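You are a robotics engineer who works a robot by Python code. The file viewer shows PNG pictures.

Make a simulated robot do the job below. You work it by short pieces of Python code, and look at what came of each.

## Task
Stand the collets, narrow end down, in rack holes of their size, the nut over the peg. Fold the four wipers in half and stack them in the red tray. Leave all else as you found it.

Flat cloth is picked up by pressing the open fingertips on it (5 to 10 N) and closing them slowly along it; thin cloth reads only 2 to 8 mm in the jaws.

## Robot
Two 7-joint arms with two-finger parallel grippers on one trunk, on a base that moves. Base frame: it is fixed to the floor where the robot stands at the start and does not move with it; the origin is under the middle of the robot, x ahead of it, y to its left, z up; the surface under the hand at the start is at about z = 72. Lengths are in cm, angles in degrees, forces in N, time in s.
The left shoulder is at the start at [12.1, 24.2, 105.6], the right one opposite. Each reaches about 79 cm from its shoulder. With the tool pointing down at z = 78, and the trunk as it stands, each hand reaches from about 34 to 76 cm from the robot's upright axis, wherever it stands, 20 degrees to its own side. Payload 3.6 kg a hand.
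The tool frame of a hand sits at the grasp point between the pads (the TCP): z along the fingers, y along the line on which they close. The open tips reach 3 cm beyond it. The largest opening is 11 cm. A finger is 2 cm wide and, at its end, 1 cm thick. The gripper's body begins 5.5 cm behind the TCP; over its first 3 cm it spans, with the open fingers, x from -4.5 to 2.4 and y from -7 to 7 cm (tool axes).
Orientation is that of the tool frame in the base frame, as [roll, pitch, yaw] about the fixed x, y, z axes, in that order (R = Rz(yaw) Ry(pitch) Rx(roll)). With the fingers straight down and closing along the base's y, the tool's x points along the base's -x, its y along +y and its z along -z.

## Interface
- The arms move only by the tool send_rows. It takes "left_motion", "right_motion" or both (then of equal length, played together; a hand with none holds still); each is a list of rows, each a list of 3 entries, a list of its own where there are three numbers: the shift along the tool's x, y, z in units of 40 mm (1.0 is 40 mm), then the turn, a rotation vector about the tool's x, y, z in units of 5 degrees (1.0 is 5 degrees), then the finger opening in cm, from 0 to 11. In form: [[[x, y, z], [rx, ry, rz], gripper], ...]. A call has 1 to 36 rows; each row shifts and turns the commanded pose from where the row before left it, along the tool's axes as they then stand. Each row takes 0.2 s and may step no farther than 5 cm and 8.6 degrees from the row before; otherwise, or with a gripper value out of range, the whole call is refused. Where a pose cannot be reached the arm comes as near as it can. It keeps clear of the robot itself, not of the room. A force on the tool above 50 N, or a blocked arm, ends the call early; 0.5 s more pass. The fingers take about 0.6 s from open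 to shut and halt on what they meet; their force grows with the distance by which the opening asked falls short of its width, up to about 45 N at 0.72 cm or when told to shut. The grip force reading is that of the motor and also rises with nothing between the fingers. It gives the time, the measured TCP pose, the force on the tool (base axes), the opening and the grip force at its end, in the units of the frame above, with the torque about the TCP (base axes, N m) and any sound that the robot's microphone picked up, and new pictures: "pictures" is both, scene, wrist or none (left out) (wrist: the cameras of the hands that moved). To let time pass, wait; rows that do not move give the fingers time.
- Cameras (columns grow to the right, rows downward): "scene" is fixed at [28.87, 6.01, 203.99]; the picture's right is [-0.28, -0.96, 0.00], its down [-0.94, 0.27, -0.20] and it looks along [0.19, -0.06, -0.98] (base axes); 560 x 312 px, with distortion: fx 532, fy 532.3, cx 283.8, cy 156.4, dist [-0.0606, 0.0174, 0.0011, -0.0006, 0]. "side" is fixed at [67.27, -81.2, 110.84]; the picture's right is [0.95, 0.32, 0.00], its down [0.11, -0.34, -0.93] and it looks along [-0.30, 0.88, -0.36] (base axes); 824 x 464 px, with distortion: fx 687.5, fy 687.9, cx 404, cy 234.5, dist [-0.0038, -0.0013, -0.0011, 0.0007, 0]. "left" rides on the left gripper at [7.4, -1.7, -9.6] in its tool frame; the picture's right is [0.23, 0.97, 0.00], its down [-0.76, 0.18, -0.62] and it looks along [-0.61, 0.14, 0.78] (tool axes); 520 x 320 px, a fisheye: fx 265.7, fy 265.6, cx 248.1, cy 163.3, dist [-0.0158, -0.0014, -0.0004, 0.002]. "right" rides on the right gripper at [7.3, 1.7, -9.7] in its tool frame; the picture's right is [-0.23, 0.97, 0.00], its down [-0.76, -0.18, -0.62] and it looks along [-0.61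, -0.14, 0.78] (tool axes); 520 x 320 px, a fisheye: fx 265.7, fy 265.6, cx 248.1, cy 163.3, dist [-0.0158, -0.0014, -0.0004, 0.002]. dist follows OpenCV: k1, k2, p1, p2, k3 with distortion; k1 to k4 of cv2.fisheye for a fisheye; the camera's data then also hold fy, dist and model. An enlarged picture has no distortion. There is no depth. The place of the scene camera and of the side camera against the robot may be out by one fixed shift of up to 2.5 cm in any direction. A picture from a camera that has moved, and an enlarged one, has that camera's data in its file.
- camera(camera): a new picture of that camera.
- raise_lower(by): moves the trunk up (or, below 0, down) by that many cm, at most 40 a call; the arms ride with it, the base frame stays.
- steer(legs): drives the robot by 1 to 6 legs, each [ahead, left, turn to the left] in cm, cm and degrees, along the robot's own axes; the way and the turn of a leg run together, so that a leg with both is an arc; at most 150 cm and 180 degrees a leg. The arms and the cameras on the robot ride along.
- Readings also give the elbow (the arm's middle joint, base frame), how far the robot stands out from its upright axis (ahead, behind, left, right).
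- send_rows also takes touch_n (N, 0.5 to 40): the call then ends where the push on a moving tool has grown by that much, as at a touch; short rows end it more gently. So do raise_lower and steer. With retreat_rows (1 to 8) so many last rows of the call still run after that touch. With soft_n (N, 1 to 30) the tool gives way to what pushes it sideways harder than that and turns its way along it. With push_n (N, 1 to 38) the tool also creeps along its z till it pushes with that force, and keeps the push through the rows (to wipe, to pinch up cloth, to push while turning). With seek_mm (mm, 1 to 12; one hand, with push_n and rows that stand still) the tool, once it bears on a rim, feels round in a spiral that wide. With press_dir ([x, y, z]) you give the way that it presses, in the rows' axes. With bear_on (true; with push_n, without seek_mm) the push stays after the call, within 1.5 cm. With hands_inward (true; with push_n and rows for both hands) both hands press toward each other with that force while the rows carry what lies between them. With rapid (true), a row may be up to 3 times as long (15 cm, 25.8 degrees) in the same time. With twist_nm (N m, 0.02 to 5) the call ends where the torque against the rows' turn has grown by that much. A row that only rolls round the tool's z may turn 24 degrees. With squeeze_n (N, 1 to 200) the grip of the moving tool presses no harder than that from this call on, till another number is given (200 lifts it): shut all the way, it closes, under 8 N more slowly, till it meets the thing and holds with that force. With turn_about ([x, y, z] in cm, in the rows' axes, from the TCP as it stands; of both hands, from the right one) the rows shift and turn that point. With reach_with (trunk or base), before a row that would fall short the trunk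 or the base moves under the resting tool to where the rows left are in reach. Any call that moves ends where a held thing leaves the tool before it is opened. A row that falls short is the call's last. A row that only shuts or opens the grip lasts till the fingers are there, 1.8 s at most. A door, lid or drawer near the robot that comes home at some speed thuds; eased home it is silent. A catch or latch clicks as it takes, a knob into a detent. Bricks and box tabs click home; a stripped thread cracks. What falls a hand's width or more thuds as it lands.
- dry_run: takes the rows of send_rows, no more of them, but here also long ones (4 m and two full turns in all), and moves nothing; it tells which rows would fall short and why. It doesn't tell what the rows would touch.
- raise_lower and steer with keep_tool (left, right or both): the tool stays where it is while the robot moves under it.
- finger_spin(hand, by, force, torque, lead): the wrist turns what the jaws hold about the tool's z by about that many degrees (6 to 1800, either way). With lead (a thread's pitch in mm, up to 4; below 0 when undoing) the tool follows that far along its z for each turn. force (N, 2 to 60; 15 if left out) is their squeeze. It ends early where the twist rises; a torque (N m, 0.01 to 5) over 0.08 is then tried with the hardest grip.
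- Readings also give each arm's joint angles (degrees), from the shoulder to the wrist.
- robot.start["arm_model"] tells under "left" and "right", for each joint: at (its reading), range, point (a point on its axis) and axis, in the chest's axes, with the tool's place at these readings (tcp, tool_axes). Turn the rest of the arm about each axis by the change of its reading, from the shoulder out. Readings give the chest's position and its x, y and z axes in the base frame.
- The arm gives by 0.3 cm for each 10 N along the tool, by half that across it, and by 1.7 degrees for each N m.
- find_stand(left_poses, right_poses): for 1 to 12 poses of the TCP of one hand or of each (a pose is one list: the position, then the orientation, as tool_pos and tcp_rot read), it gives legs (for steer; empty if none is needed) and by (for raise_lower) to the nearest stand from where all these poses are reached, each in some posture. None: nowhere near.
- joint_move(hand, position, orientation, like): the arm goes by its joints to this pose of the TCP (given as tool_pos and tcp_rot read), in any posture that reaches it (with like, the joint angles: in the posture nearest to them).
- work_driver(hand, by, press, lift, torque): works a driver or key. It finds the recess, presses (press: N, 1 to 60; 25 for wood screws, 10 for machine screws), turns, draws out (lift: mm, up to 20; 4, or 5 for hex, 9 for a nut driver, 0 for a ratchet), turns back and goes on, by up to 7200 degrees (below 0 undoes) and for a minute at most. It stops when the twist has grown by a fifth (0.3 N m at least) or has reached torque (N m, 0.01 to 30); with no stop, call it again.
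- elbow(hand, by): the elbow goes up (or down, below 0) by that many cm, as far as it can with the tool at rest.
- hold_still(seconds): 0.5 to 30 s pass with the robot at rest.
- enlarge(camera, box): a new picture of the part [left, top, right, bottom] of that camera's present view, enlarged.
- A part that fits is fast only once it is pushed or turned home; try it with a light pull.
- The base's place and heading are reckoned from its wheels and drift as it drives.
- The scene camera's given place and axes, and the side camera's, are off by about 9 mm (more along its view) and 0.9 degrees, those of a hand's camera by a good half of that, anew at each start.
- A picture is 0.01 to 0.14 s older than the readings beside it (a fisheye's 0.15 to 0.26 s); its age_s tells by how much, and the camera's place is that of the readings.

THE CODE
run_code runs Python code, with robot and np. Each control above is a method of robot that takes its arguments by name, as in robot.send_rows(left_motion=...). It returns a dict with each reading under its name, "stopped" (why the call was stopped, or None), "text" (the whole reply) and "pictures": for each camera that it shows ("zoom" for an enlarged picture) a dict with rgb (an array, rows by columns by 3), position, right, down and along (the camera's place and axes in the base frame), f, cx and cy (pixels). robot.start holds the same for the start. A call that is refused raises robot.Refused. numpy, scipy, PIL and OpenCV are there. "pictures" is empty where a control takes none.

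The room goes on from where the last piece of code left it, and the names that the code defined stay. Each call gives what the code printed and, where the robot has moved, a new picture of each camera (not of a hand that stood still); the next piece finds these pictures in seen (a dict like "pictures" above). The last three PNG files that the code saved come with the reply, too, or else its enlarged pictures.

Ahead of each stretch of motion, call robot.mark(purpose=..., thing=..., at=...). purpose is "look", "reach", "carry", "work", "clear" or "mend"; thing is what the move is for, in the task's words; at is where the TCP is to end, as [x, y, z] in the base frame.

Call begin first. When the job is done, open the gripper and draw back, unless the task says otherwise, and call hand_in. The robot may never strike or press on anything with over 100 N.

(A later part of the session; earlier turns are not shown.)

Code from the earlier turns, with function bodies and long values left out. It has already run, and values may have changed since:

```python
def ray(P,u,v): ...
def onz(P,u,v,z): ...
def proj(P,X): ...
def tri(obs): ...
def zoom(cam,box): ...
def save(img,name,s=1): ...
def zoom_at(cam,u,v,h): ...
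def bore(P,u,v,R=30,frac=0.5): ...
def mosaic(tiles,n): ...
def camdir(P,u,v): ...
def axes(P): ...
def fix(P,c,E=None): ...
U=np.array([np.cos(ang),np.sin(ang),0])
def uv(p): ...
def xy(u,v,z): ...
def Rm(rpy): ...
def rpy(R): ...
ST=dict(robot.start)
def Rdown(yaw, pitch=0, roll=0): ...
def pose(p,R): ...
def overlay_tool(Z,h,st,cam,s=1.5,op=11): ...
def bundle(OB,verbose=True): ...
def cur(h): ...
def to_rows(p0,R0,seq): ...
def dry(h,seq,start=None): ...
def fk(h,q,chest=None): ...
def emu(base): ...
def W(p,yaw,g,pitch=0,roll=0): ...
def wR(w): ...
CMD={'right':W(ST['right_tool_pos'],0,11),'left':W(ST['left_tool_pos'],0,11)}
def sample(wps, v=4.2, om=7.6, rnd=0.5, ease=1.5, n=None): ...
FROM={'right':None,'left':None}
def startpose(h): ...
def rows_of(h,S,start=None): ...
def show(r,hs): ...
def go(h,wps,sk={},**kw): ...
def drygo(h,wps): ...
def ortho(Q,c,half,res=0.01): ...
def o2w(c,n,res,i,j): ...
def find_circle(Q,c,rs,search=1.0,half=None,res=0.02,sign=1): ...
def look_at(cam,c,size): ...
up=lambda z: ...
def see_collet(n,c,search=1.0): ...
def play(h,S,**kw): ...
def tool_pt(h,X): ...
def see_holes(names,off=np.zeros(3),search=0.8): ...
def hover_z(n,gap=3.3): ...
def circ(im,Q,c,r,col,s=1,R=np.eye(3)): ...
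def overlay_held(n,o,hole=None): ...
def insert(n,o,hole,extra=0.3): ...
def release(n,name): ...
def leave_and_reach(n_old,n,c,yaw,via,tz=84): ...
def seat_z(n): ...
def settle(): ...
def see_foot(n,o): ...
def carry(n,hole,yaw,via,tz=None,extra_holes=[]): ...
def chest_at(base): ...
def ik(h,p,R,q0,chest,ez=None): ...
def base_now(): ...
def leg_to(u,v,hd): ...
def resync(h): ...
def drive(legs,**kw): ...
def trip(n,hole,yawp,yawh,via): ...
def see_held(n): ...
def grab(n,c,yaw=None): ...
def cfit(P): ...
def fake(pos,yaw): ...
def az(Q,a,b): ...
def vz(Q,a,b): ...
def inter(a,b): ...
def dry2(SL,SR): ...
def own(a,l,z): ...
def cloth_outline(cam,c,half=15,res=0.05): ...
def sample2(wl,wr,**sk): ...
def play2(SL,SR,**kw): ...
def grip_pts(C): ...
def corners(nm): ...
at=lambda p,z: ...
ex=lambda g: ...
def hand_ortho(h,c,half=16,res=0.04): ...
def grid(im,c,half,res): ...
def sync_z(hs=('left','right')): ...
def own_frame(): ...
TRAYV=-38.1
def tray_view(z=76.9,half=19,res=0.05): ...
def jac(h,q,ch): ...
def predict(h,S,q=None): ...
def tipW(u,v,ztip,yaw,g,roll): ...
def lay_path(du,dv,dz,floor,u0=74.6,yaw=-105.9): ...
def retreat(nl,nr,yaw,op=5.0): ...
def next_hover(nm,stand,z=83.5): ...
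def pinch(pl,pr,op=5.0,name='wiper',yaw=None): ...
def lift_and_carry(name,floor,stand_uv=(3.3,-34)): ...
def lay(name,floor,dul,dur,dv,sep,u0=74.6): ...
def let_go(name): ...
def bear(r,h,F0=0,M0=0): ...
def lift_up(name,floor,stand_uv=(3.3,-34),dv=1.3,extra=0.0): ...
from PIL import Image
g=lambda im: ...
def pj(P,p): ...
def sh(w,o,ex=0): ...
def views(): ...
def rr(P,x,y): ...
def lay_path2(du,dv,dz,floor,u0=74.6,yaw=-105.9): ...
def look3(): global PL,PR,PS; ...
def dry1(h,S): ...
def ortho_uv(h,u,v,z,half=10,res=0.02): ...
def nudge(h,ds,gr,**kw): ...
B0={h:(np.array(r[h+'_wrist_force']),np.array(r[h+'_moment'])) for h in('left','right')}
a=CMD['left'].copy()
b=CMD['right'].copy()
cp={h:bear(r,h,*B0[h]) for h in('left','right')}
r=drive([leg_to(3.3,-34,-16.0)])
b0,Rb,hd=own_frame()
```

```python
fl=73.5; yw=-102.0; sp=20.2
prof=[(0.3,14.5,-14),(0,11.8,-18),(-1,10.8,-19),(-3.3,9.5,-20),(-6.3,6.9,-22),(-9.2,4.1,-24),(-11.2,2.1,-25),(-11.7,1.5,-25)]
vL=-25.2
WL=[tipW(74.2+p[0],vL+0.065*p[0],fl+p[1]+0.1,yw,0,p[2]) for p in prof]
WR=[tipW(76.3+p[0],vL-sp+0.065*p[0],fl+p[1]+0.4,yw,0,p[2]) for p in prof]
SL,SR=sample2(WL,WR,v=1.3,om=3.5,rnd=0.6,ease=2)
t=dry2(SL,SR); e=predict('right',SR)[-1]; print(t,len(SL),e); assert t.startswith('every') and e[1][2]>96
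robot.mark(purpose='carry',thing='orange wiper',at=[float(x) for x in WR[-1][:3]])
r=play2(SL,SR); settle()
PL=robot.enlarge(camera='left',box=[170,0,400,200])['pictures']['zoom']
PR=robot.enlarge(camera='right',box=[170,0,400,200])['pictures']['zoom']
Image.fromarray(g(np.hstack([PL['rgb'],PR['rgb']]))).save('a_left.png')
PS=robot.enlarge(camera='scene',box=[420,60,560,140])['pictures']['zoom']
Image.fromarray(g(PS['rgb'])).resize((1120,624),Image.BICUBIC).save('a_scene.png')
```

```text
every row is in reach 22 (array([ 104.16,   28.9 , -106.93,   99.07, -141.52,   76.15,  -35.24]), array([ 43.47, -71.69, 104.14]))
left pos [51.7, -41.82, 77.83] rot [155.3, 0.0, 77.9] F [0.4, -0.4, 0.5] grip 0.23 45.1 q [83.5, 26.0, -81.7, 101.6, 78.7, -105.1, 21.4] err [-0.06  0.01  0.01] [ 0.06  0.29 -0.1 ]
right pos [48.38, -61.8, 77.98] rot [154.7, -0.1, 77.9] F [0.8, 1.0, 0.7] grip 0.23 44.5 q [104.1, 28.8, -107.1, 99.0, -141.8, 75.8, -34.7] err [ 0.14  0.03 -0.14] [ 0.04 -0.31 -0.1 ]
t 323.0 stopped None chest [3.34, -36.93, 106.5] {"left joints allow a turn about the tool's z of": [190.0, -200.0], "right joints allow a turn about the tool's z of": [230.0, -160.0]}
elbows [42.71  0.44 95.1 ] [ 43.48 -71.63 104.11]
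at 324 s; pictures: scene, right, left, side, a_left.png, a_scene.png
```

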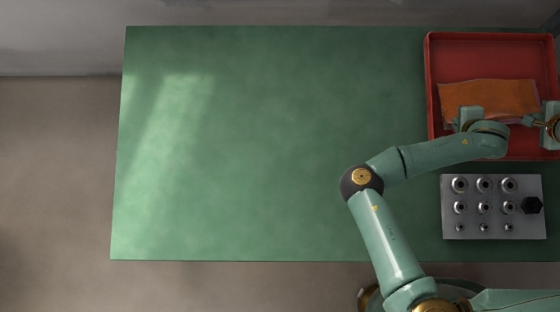

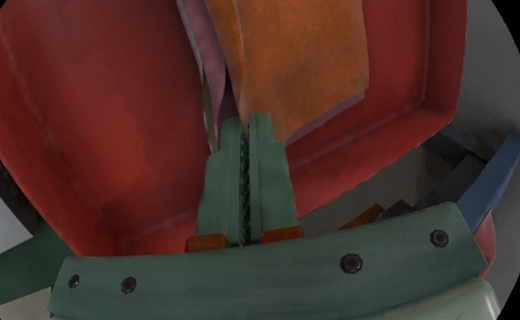

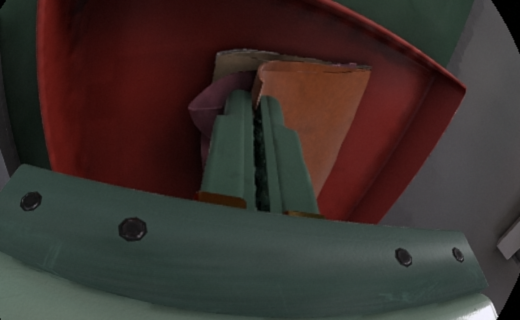

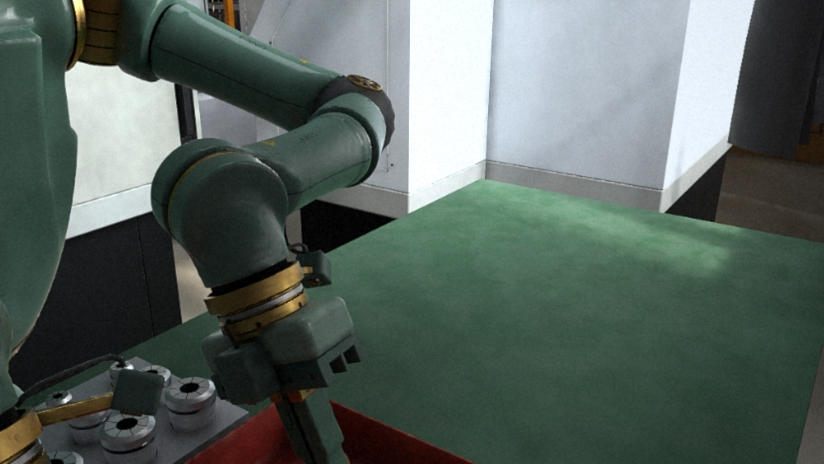

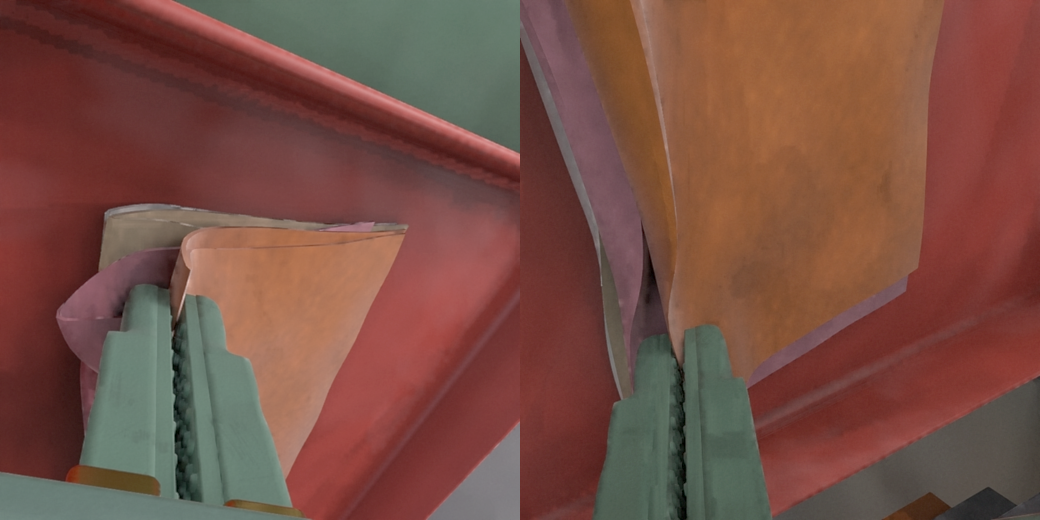

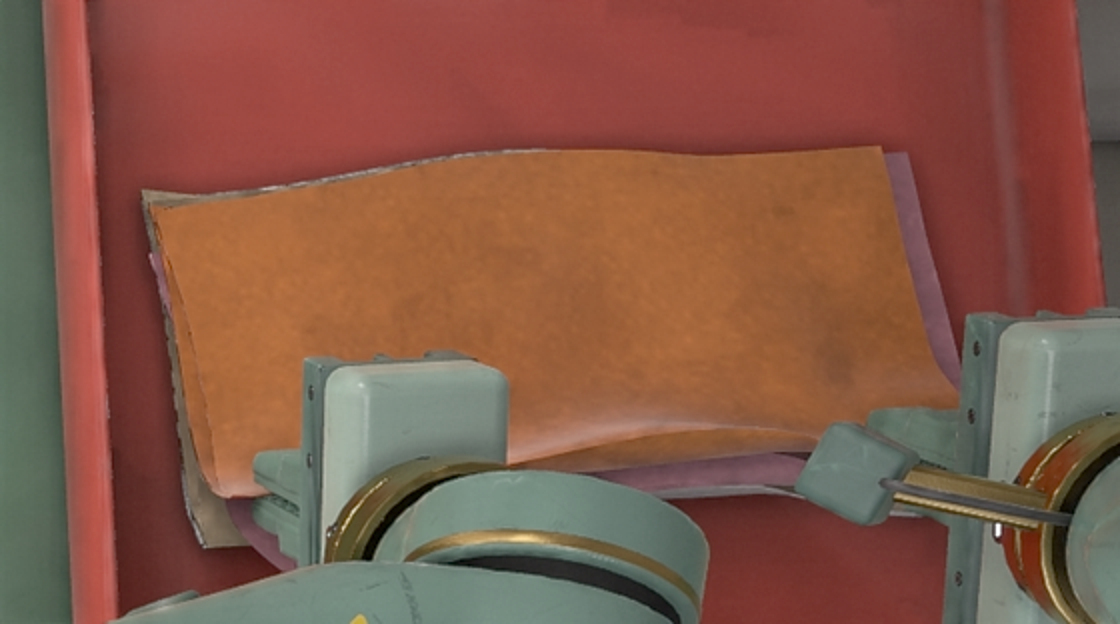

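```python
r=let_go('orange wiper')
nl=xy(50,-13,94); nr=xy(50,-45,94)
robot.mark(purpose='clear',thing='orange wiper',at=[float(x) for x in nr])
a,b=CMD['left'].copy(),CMD['right'].copy()
def wps(w,n): return [W(w[:3]-2.2*U+up(0.7),w[3],w[6],0,w[5]),W(w[:3]-2.6*U+up(6),w[3],3,0,w[5]*0.7),W(n,-105.9,7)]
SL,SR=sample2(wps(a,nl),wps(b,nr),v=2.2,om=5,rnd=0.4,ease=2); t=dry2(SL,SR); print(t); assert t.startswith('every')
r=play2(SL,SR); settle()
PS=robot.enlarge(camera='scene',box=[420,60,560,140])['pictures']['zoom']
Image.fromarray(g(PS['rgb'])).resize((1120,624),Image.BICUBIC).save('a_scene.png')
PL=robot.enlarge(camera='left',box=[250,60,450,240])['pictures']['zoom']
Image.fromarray(g(PL['rgb'])).resize((900,900),Image.BICUBIC).save('a_left.png')
PR=robot.enlarge(camera='right',box=[290,0,460,120])['pictures']['zoom']
Image.fromarray(g(PR['rgb'])).resize((900,900),Image.BICUBIC).save('a_right.png')
```

```text
left pos [51.54, -41.8, 78.06] rot [154.8, 0.1, 77.9] F [0.2, 0.0, 0.5] grip 1.94 0.0 q [83.6, 26.2, -81.8, 102.4, 78.6, -105.5, 22.1] err [-0.07 -0.01 -0.01] [-0.14 -0.17 -0.1 ]
right pos [48.2, -61.72, 78.28] rot [154.3, -0.2, 77.9] F [0.5, 0.9, 0.8] grip 1.92 0.1 q [104.4, 29.1, -107.1, 99.9, -142.3, 76.1, -34.2] err [ 0.1   0.07 -0.09] [ 0.05 -0.73 -0.1 ]
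t 324.0 stopped None chest [3.32, -36.93, 106.5] {"left joints allow a turn about the tool's z of": [190.0, -150.0], "right joints allow a turn about the tool's z of": [230.0, -160.0]}
elbows [42.7   0.51 95.2 ] [ 43.4  -71.77 104.3 ]
every row is in reach
left pos [44.5, -26.21, 94.02] rot [180.0, -0.1, 74.1] F [0.2, -0.3, 0.4] grip 6.84 0.1 q [109.1, 52.2, -79.6, 119.5, 141.5, -124.7, 22.4] err [-0.03 -0.01  0.02] [ 0.1  -0.03  0.  ]
right pos [35.71, -57.0, 93.79] rot [179.4, -0.5, 74.1] F [0.5, 0.7, 0.0] grip 6.92 0.1 q [123.0, 31.8, -96.6, 113.3, -109.0, 104.0, -42.8] err [-0.05 -0.02 -0.21] [ 0.32 -0.71 -0.  ]
t 327.2 stopped None chest [3.34, -36.92, 106.5] {"left joints allow a turn about the tool's z of": [220.0, -190.0], "right joints allow a turn about the tool's z of": [250.0, -130.0]}
elbows [ 36.96  12.28 107.61] [ 41.71 -73.08 113.82]
at 328 s; pictures: scene, right, left, side, a_scene.png, a_left.png, a_right.png
```

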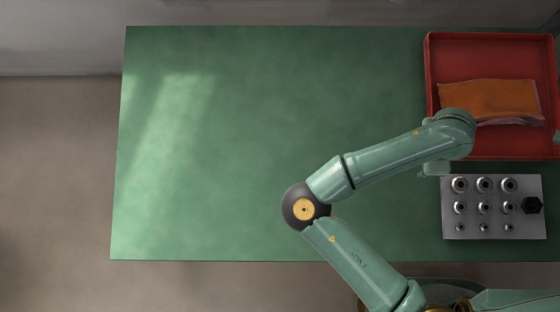

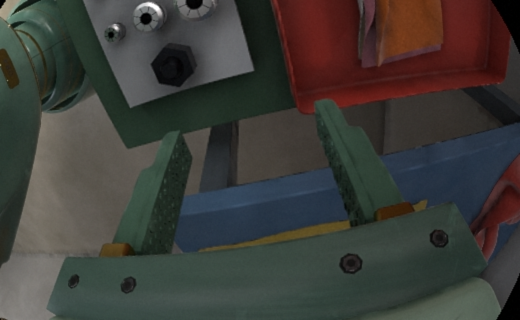

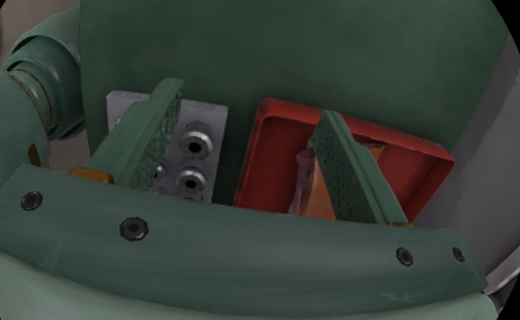

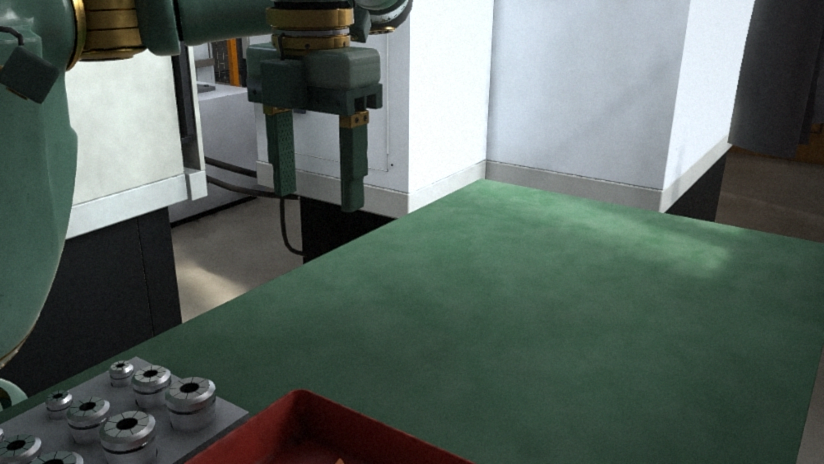

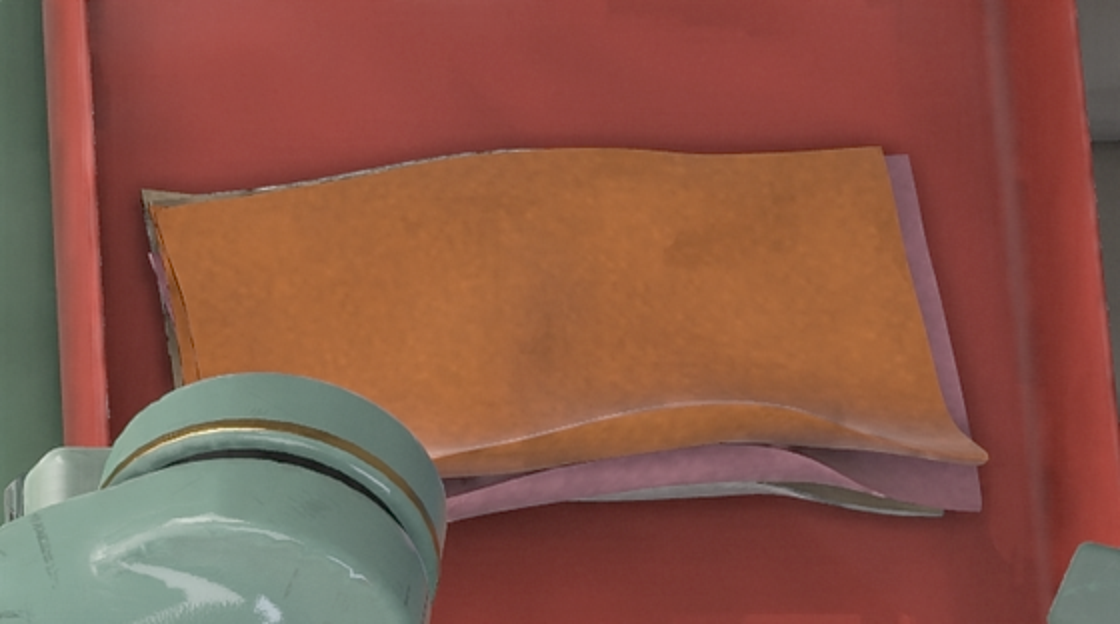

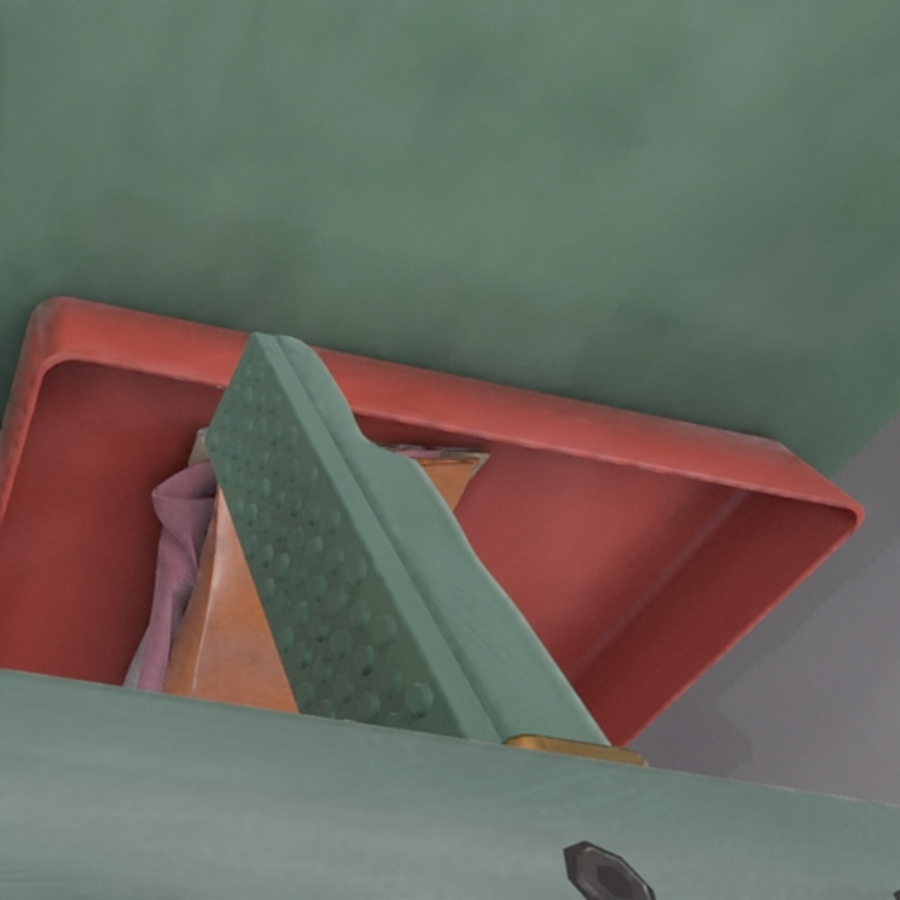

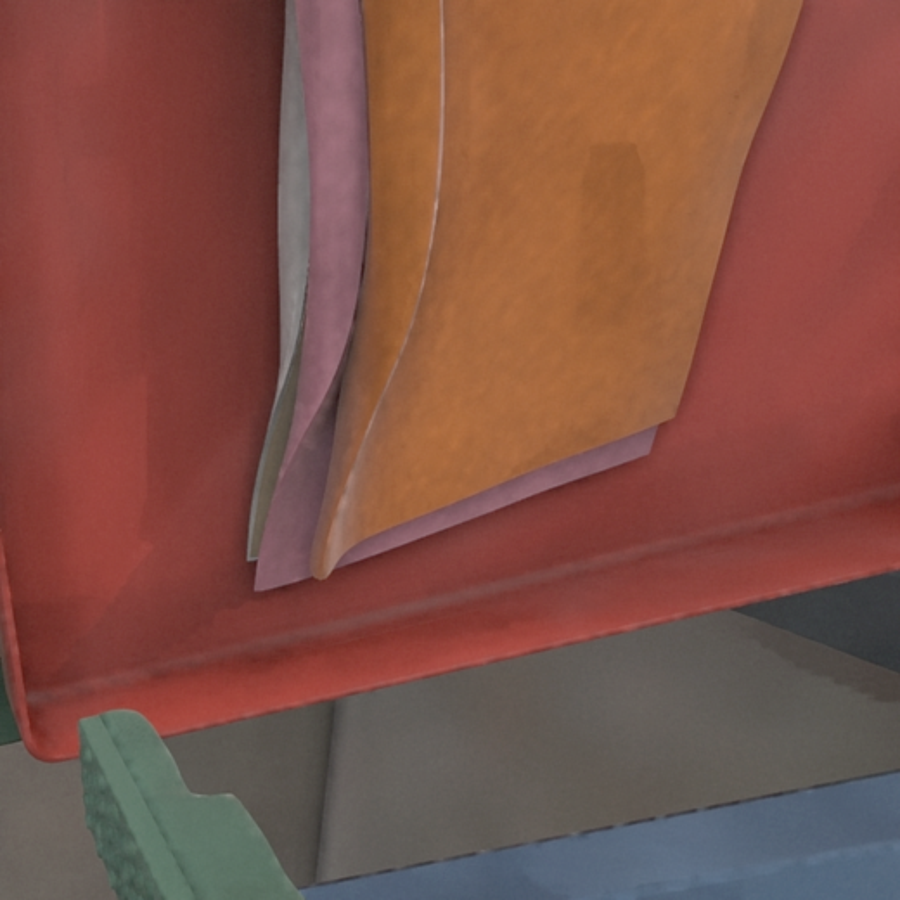

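```python
PRf=fix(PR,'right'); PSf=fix(PS,'scene'); kr=PR['rgb'].shape[1]/900; ks=PS['rgb'].shape[1]/1120
def onzz(P,x,y,z): o,d=ray(P,x,y); return o+d*(z-o[2])/d[2]
A=onzz(PRf,248*kr,560*kr,72.9); B=onzz(PSf,942*ks,516*ks,72.9); print(uv(A),uv(B))
PS2=dict(PSf); PS2['position']=np.array(PSf['position'])+A-B
for nm,(l,s) in dict(fin=((323,578),(987,458)),pinkNR=((255,590),(981,511)),orFR=((676,417),(882,146)),pinkFR=((648,455),(906,154))).items():
    X,e=tri([(PRf,l[0]*kr,l[1]*kr),(PS2,s[0]*ks,s[1]*ks)]); print(nm,uv(X),e)
# ridge line: heights from the two views
sr=[(640,409),(700,402),(760,402),(820,417),(880,436)]
rrg=np.array([(441,0),(442,100),(439,180),(428,270),(408,340),(380,410),(350,480)])
for s in sr:
    out=[]
    for z in np.arange(73.5,79,0.1):
        X=onzz(PS2,s[0]*ks,s[1]*ks,z); x,y=pj(PRf,X); x/=kr; y/=kr
        if 0<y<480: out.append((abs(x-np.interp(y,rrg[:,1],rrg[:,0])),z,uv(X).round(1)))
    if out: print(s,min(out,key=lambda t:t[0]))
Image.fromarray(g(robot.enlarge(camera='side',box=[260,380,420,464])['pictures']['zoom']['rgb'])).save('a_side.png')
Image.fromarray(g(robot.enlarge(camera='scene',box=[430,165,560,250])['pictures']['zoom']['rgb'])).resize((1120,624),Image.BICUBIC).save('a_scene.png')
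```

```text
[ 63.02 -48.16  72.9 ] [ 61.21 -50.32  72.9 ]
fin [ 64.06 -48.11  76.29] [0.01, 0.01]
pinkNR [ 62.86 -48.85  74.08] [0.02, 0.02]
orFR [ 75.39 -46.73  73.99] [0.12, 0.12]
pinkFR [ 75.34 -47.83  73.42] [0.08, 0.08]
(640, 409) (np.float64(0.48056628708906146), np.float64(75.99999999999986), array([ 65.8, -37.2,  76. ]))
(700, 402) (np.float64(0.46490728036769724), np.float64(76.09999999999985), array([ 66. , -39.1,  76.1]))
(760, 402) (np.float64(0.1950866657063557), np.float64(75.99999999999986), array([ 66. , -41.1,  76. ]))
(820, 417) (np.float64(0.0952597591904123), np.float64(76.39999999999984), array([ 65.4, -42.8,  76.4]))
(880, 436) (np.float64(0.054109346622965404), np.float64(76.29999999999984), array([ 64.8, -44.7,  76.3]))
at 328 s; pictures: a_side.png, a_scene.png
```

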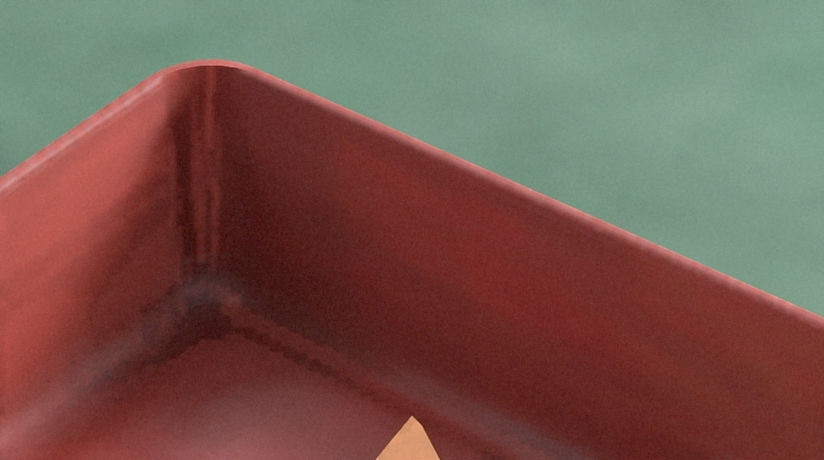

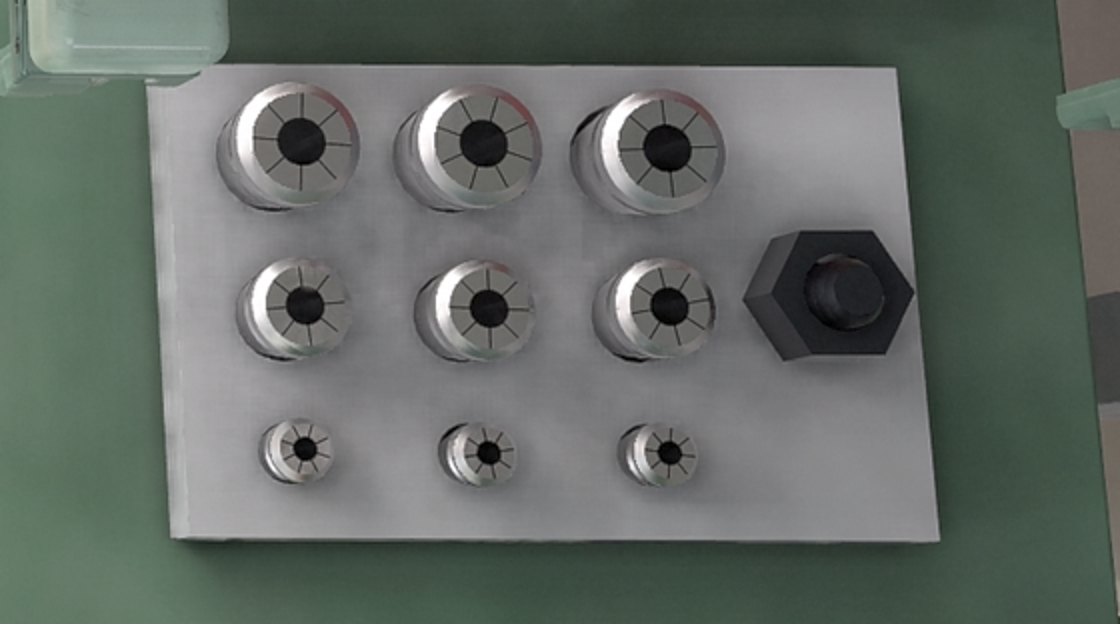

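```python
yw=-102.0; ro=-20
def stroke(u0,v,z):
    return [tipW(u0+3.2,v,z+7,yw,1.5,-14),tipW(u0+4.6,v+0.2,z+2.2,yw,1.5,ro),tipW(u0+3.8,v+0.2,z+0.55,yw,1.5,ro),tipW(u0+1.8,v+0.1,z+0.4,yw,1.5,ro),tipW(u0,v,z,yw,1.5,ro)]
WL=stroke(63.1,-27.4,74.75); WR=stroke(65.4,-44.0,75.15)
SL1,SR1=sample2(WL[:2],WR[:2],v=3.2,om=5,rnd=0.5,ease=2)
t=dry2(SL1,SR1); print(t); assert t.startswith('every')
robot.mark(purpose='reach',thing='orange wiper',at=[float(x) for x in WR[1][:3]])
r=play2(SL1,SR1)
SL,SR=sample2(WL[2:],WR[2:],v=0.9,om=5,rnd=0.5,ease=1.5)
t=dry2(SL,SR); print(t); assert t.startswith('every')
robot.mark(purpose='work',thing='orange wiper',at=[float(x) for x in WR[-1][:3]])
r=play2(SL,SR); settle()
PL=robot.enlarge(camera='left',box=[150,0,400,210])['pictures']['zoom']
PR=robot.enlarge(camera='right',box=[150,0,400,210])['pictures']['zoom']
Image.fromarray(g(np.hstack([PL['rgb'],PR['rgb']]))).save('a_left.png')
PS=robot.enlarge(camera='scene',box=[420,60,560,140])['pictures']['zoom']
Image.fromarray(g(PS['rgb'])).resize((1120,624),Image.BICUBIC).save('a_scene.png')
```

```text
every row is in reach
left pos [56.56, -44.55, 79.73] rot [160.0, -0.2, 78.1] F [0.2, -0.5, 0.5] grip 1.56 0.0 q [87.1, 18.6, -77.7, 83.6, 85.5, -103.8, 9.5] err [-0.09 -0.06 -0.04] [ 0.2  -0.04  0.1 ]
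right pos [54.45, -61.09, 80.14] rot [159.5, -0.1, 78.0] F [0.6, 0.8, 0.5] grip 1.52 0.1 q [105.3, 19.1, -104.0, 78.3, -127.6, 76.4, -50.6] err [ 0.13 -0.   -0.03] [-0.01 -0.51 -0.  ]
t 330.4 stopped None chest [3.34, -36.93, 106.52] {"left joints allow a turn about the tool's z of": [180.0, -160.0], "right joints allow a turn about the tool's z of": [240.0, -130.0]}
elbows [44.43 -3.45 96.7 ] [ 45.28 -66.64 104.9 ]
every row is in reach
left pos [52.16, -43.43, 77.54] rot [159.9, -0.1, 78.1] F [0.5, -0.2, 0.6] grip 1.56 0.1 q [84.1, 22.1, -80.5, 94.6, 83.7, -105.7, 18.4] err [-0.02 -0.   -0.03] [ 0.08 -0.12  0.1 ]
right pos [49.97, -60.01, 77.89] rot [159.5, -0.2, 78.0] F [0.9, 0.7, 0.2] grip 1.52 0.1 q [104.2, 23.3, -106.2, 90.9, -133.9, 76.6, -40.5] err [ 0.13  0.01 -0.08] [ 0.09 -0.53 -0.  ]
t 332.3 stopped None chest [3.33, -36.93, 106.52] {"left joints allow a turn about the tool's z of": [190.0, -150.0], "right joints allow a turn about the tool's z of": [230.0, -150.0]}
elbows [43.43 -1.65 95.2 ] [ 44.55 -68.82 104.18]
at 333 s; pictures: scene, right, left, side, a_left.png, a_scene.png
```

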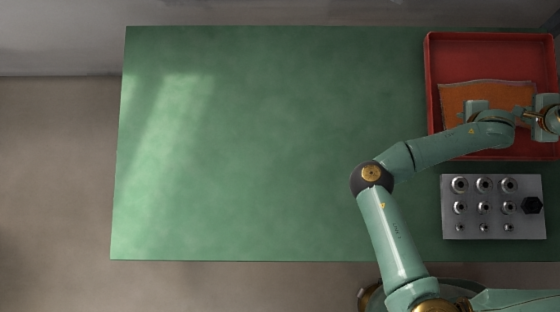

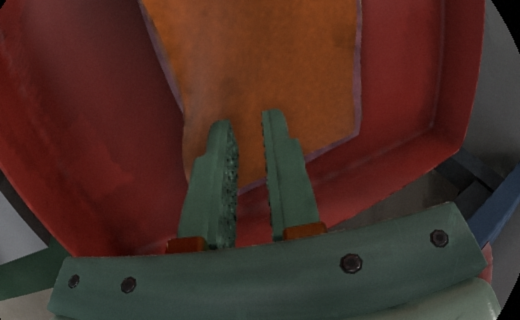

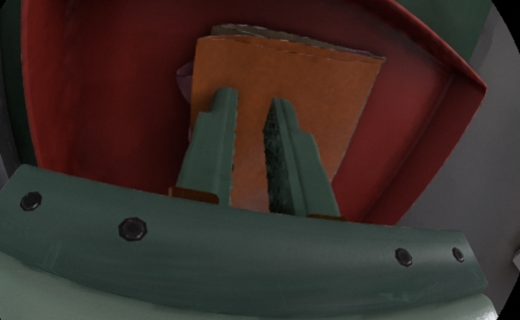

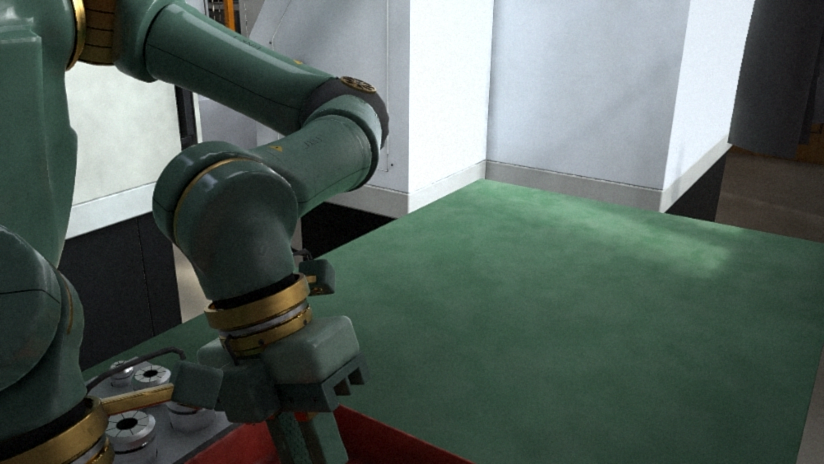

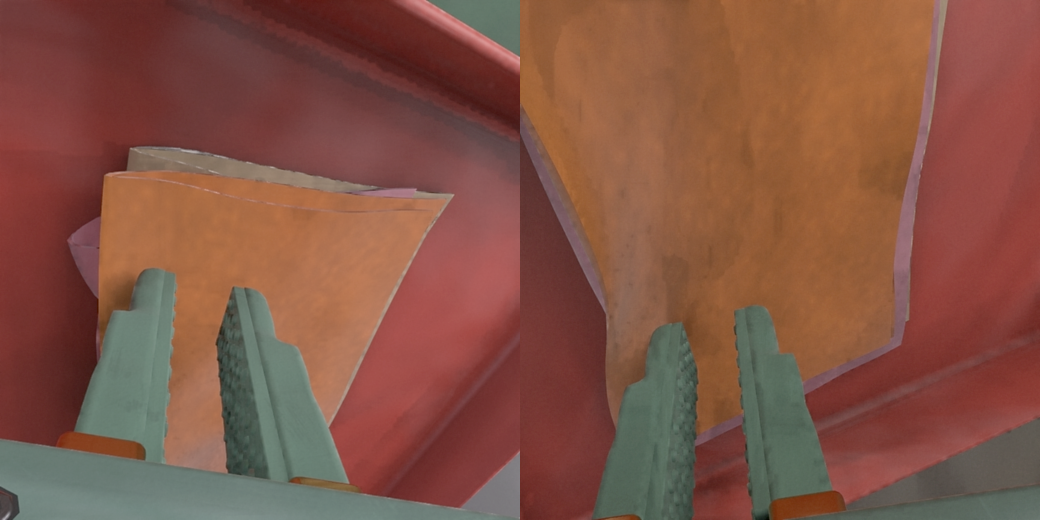

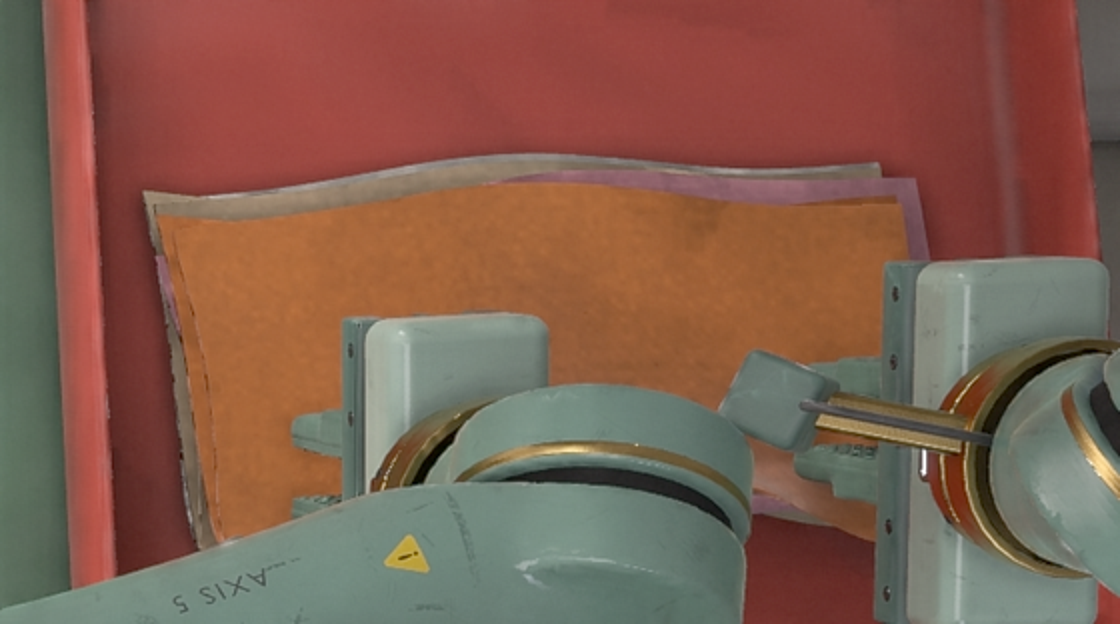

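```python
nl=xy(47,-8,94); nr=xy(49,-45,95)
robot.mark(purpose='clear',thing='orange wiper',at=[float(x) for x in nr])
a,b=CMD['left'].copy(),CMD['right'].copy()
def wps(w,n): return [W(w[:3]+up(2.5),w[3],w[6],0,w[5]),W(w[:3]-1.0*U+up(7),w[3],3,0,w[5]*0.7),W(n,-105.9,7)]
SL,SR=sample2(wps(a,nl),wps(b,nr),v=2.6,om=5,rnd=0.4,ease=2); t=dry2(SL,SR); print(t); assert t.startswith('every')
r=play2(SL,SR); settle()
PS=robot.enlarge(camera='scene',box=[420,60,560,140])['pictures']['zoom']
Image.fromarray(g(PS['rgb'])).resize((1120,624),Image.BICUBIC).save('a_scene.png')
PR=robot.enlarge(camera='right',box=[290,0,460,120])['pictures']['zoom']
Image.fromarray(g(PR['rgb'])).resize((900,900),Image.BICUBIC).save('a_right.png')
Image.fromarray(np.vstack([robot.start['pictures']['scene']['rgb'],robot.camera(camera='scene')['pictures']['scene']['rgb']])).resize((1008,1123),Image.BICUBIC).save('a_cmp.png')
```

```text
every row is in reach
left pos [42.9, -20.63, 94.05] rot [180.0, 0.1, 74.1] F [0.2, -0.4, 0.2] grip 6.95 0.1 q [108.2, 63.6, -77.7, 126.4, 143.4, -125.5, 18.5] err [-0.11 -0.06  0.05] [-0.1   0.03  0.  ]
right pos [34.76, -56.77, 94.76] rot [179.2, -0.4, 74.1] F [0.9, 0.6, 0.2] grip 6.95 0.0 q [124.6, 32.3, -96.2, 115.1, -107.8, 104.4, -41.6] err [-0.04 -0.07 -0.24] [ 0.17 -0.88 -0.  ]
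t 336.3 stopped None chest [3.33, -36.93, 106.52] {"left joints allow a turn about the tool's z of": [220.0, -180.0], "right joints allow a turn about the tool's z of": [250.0, -130.0]}
elbows [ 32.01  16.09 107.2 ] [ 41.46 -73.24 114.61]
at 337 s; pictures: scene, right, left, side, a_scene.png, a_right.png, a_cmp.png
```

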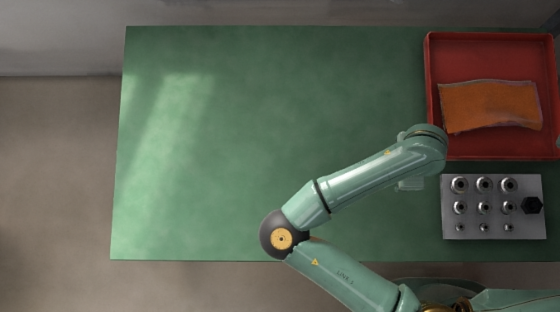

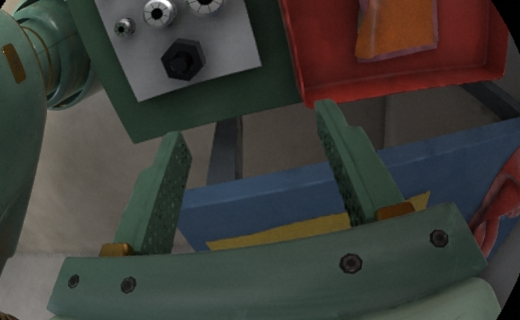

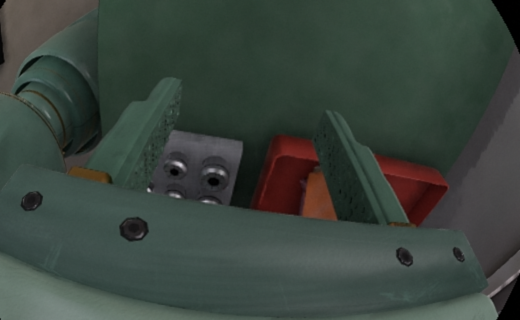

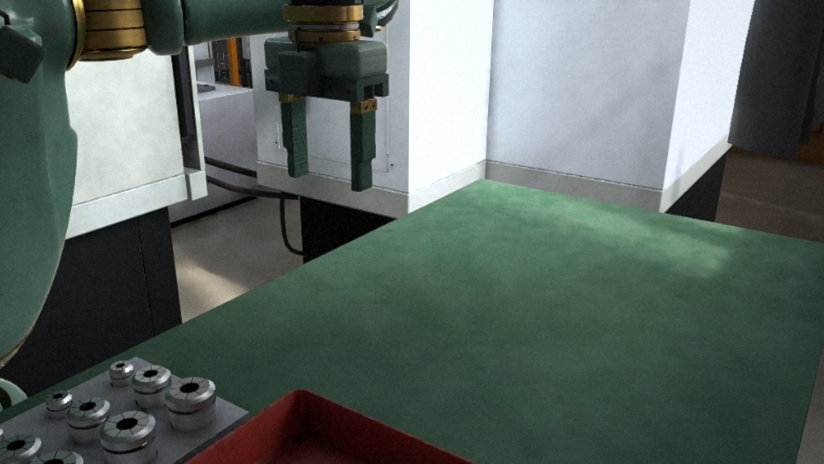

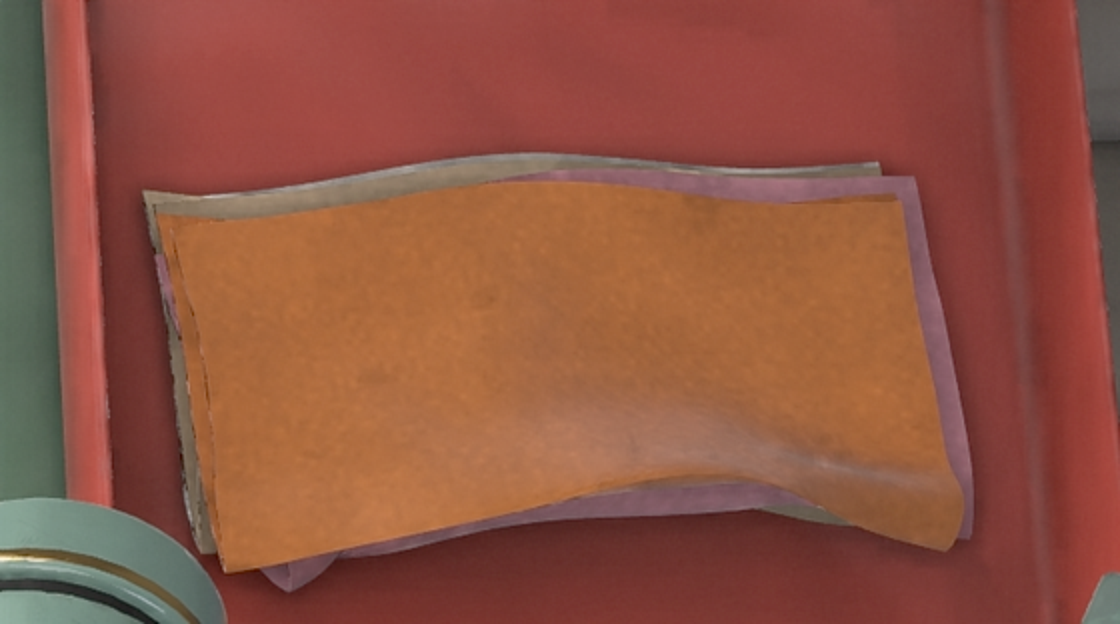

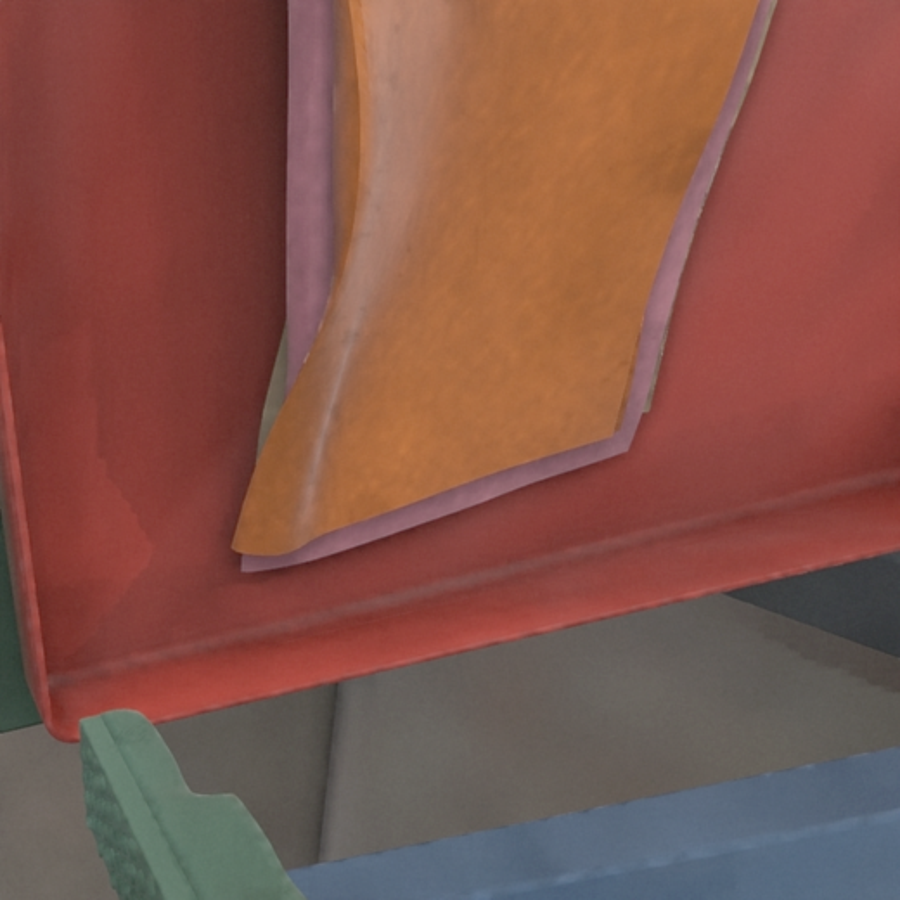

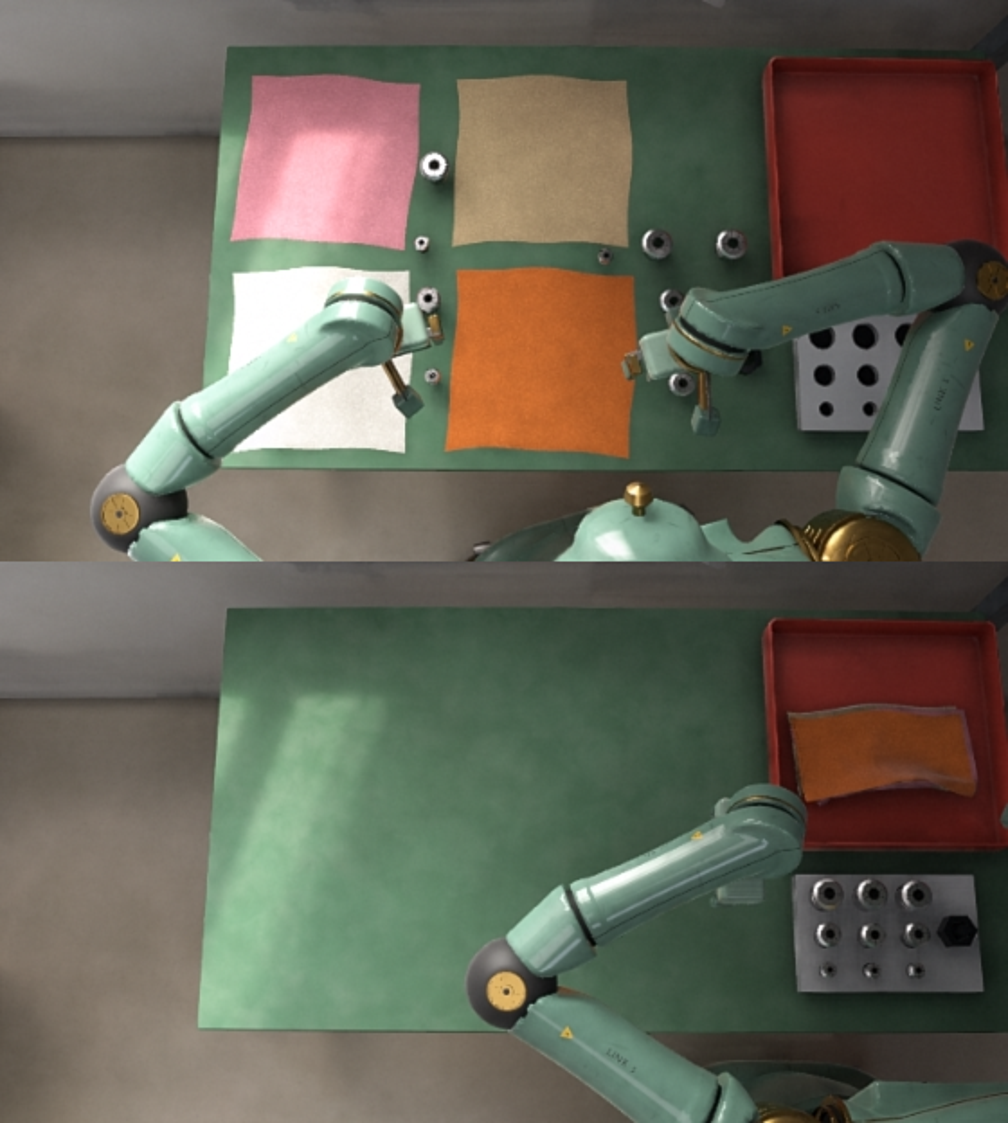

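Request:
hand_in()

```text
Handed in.
```

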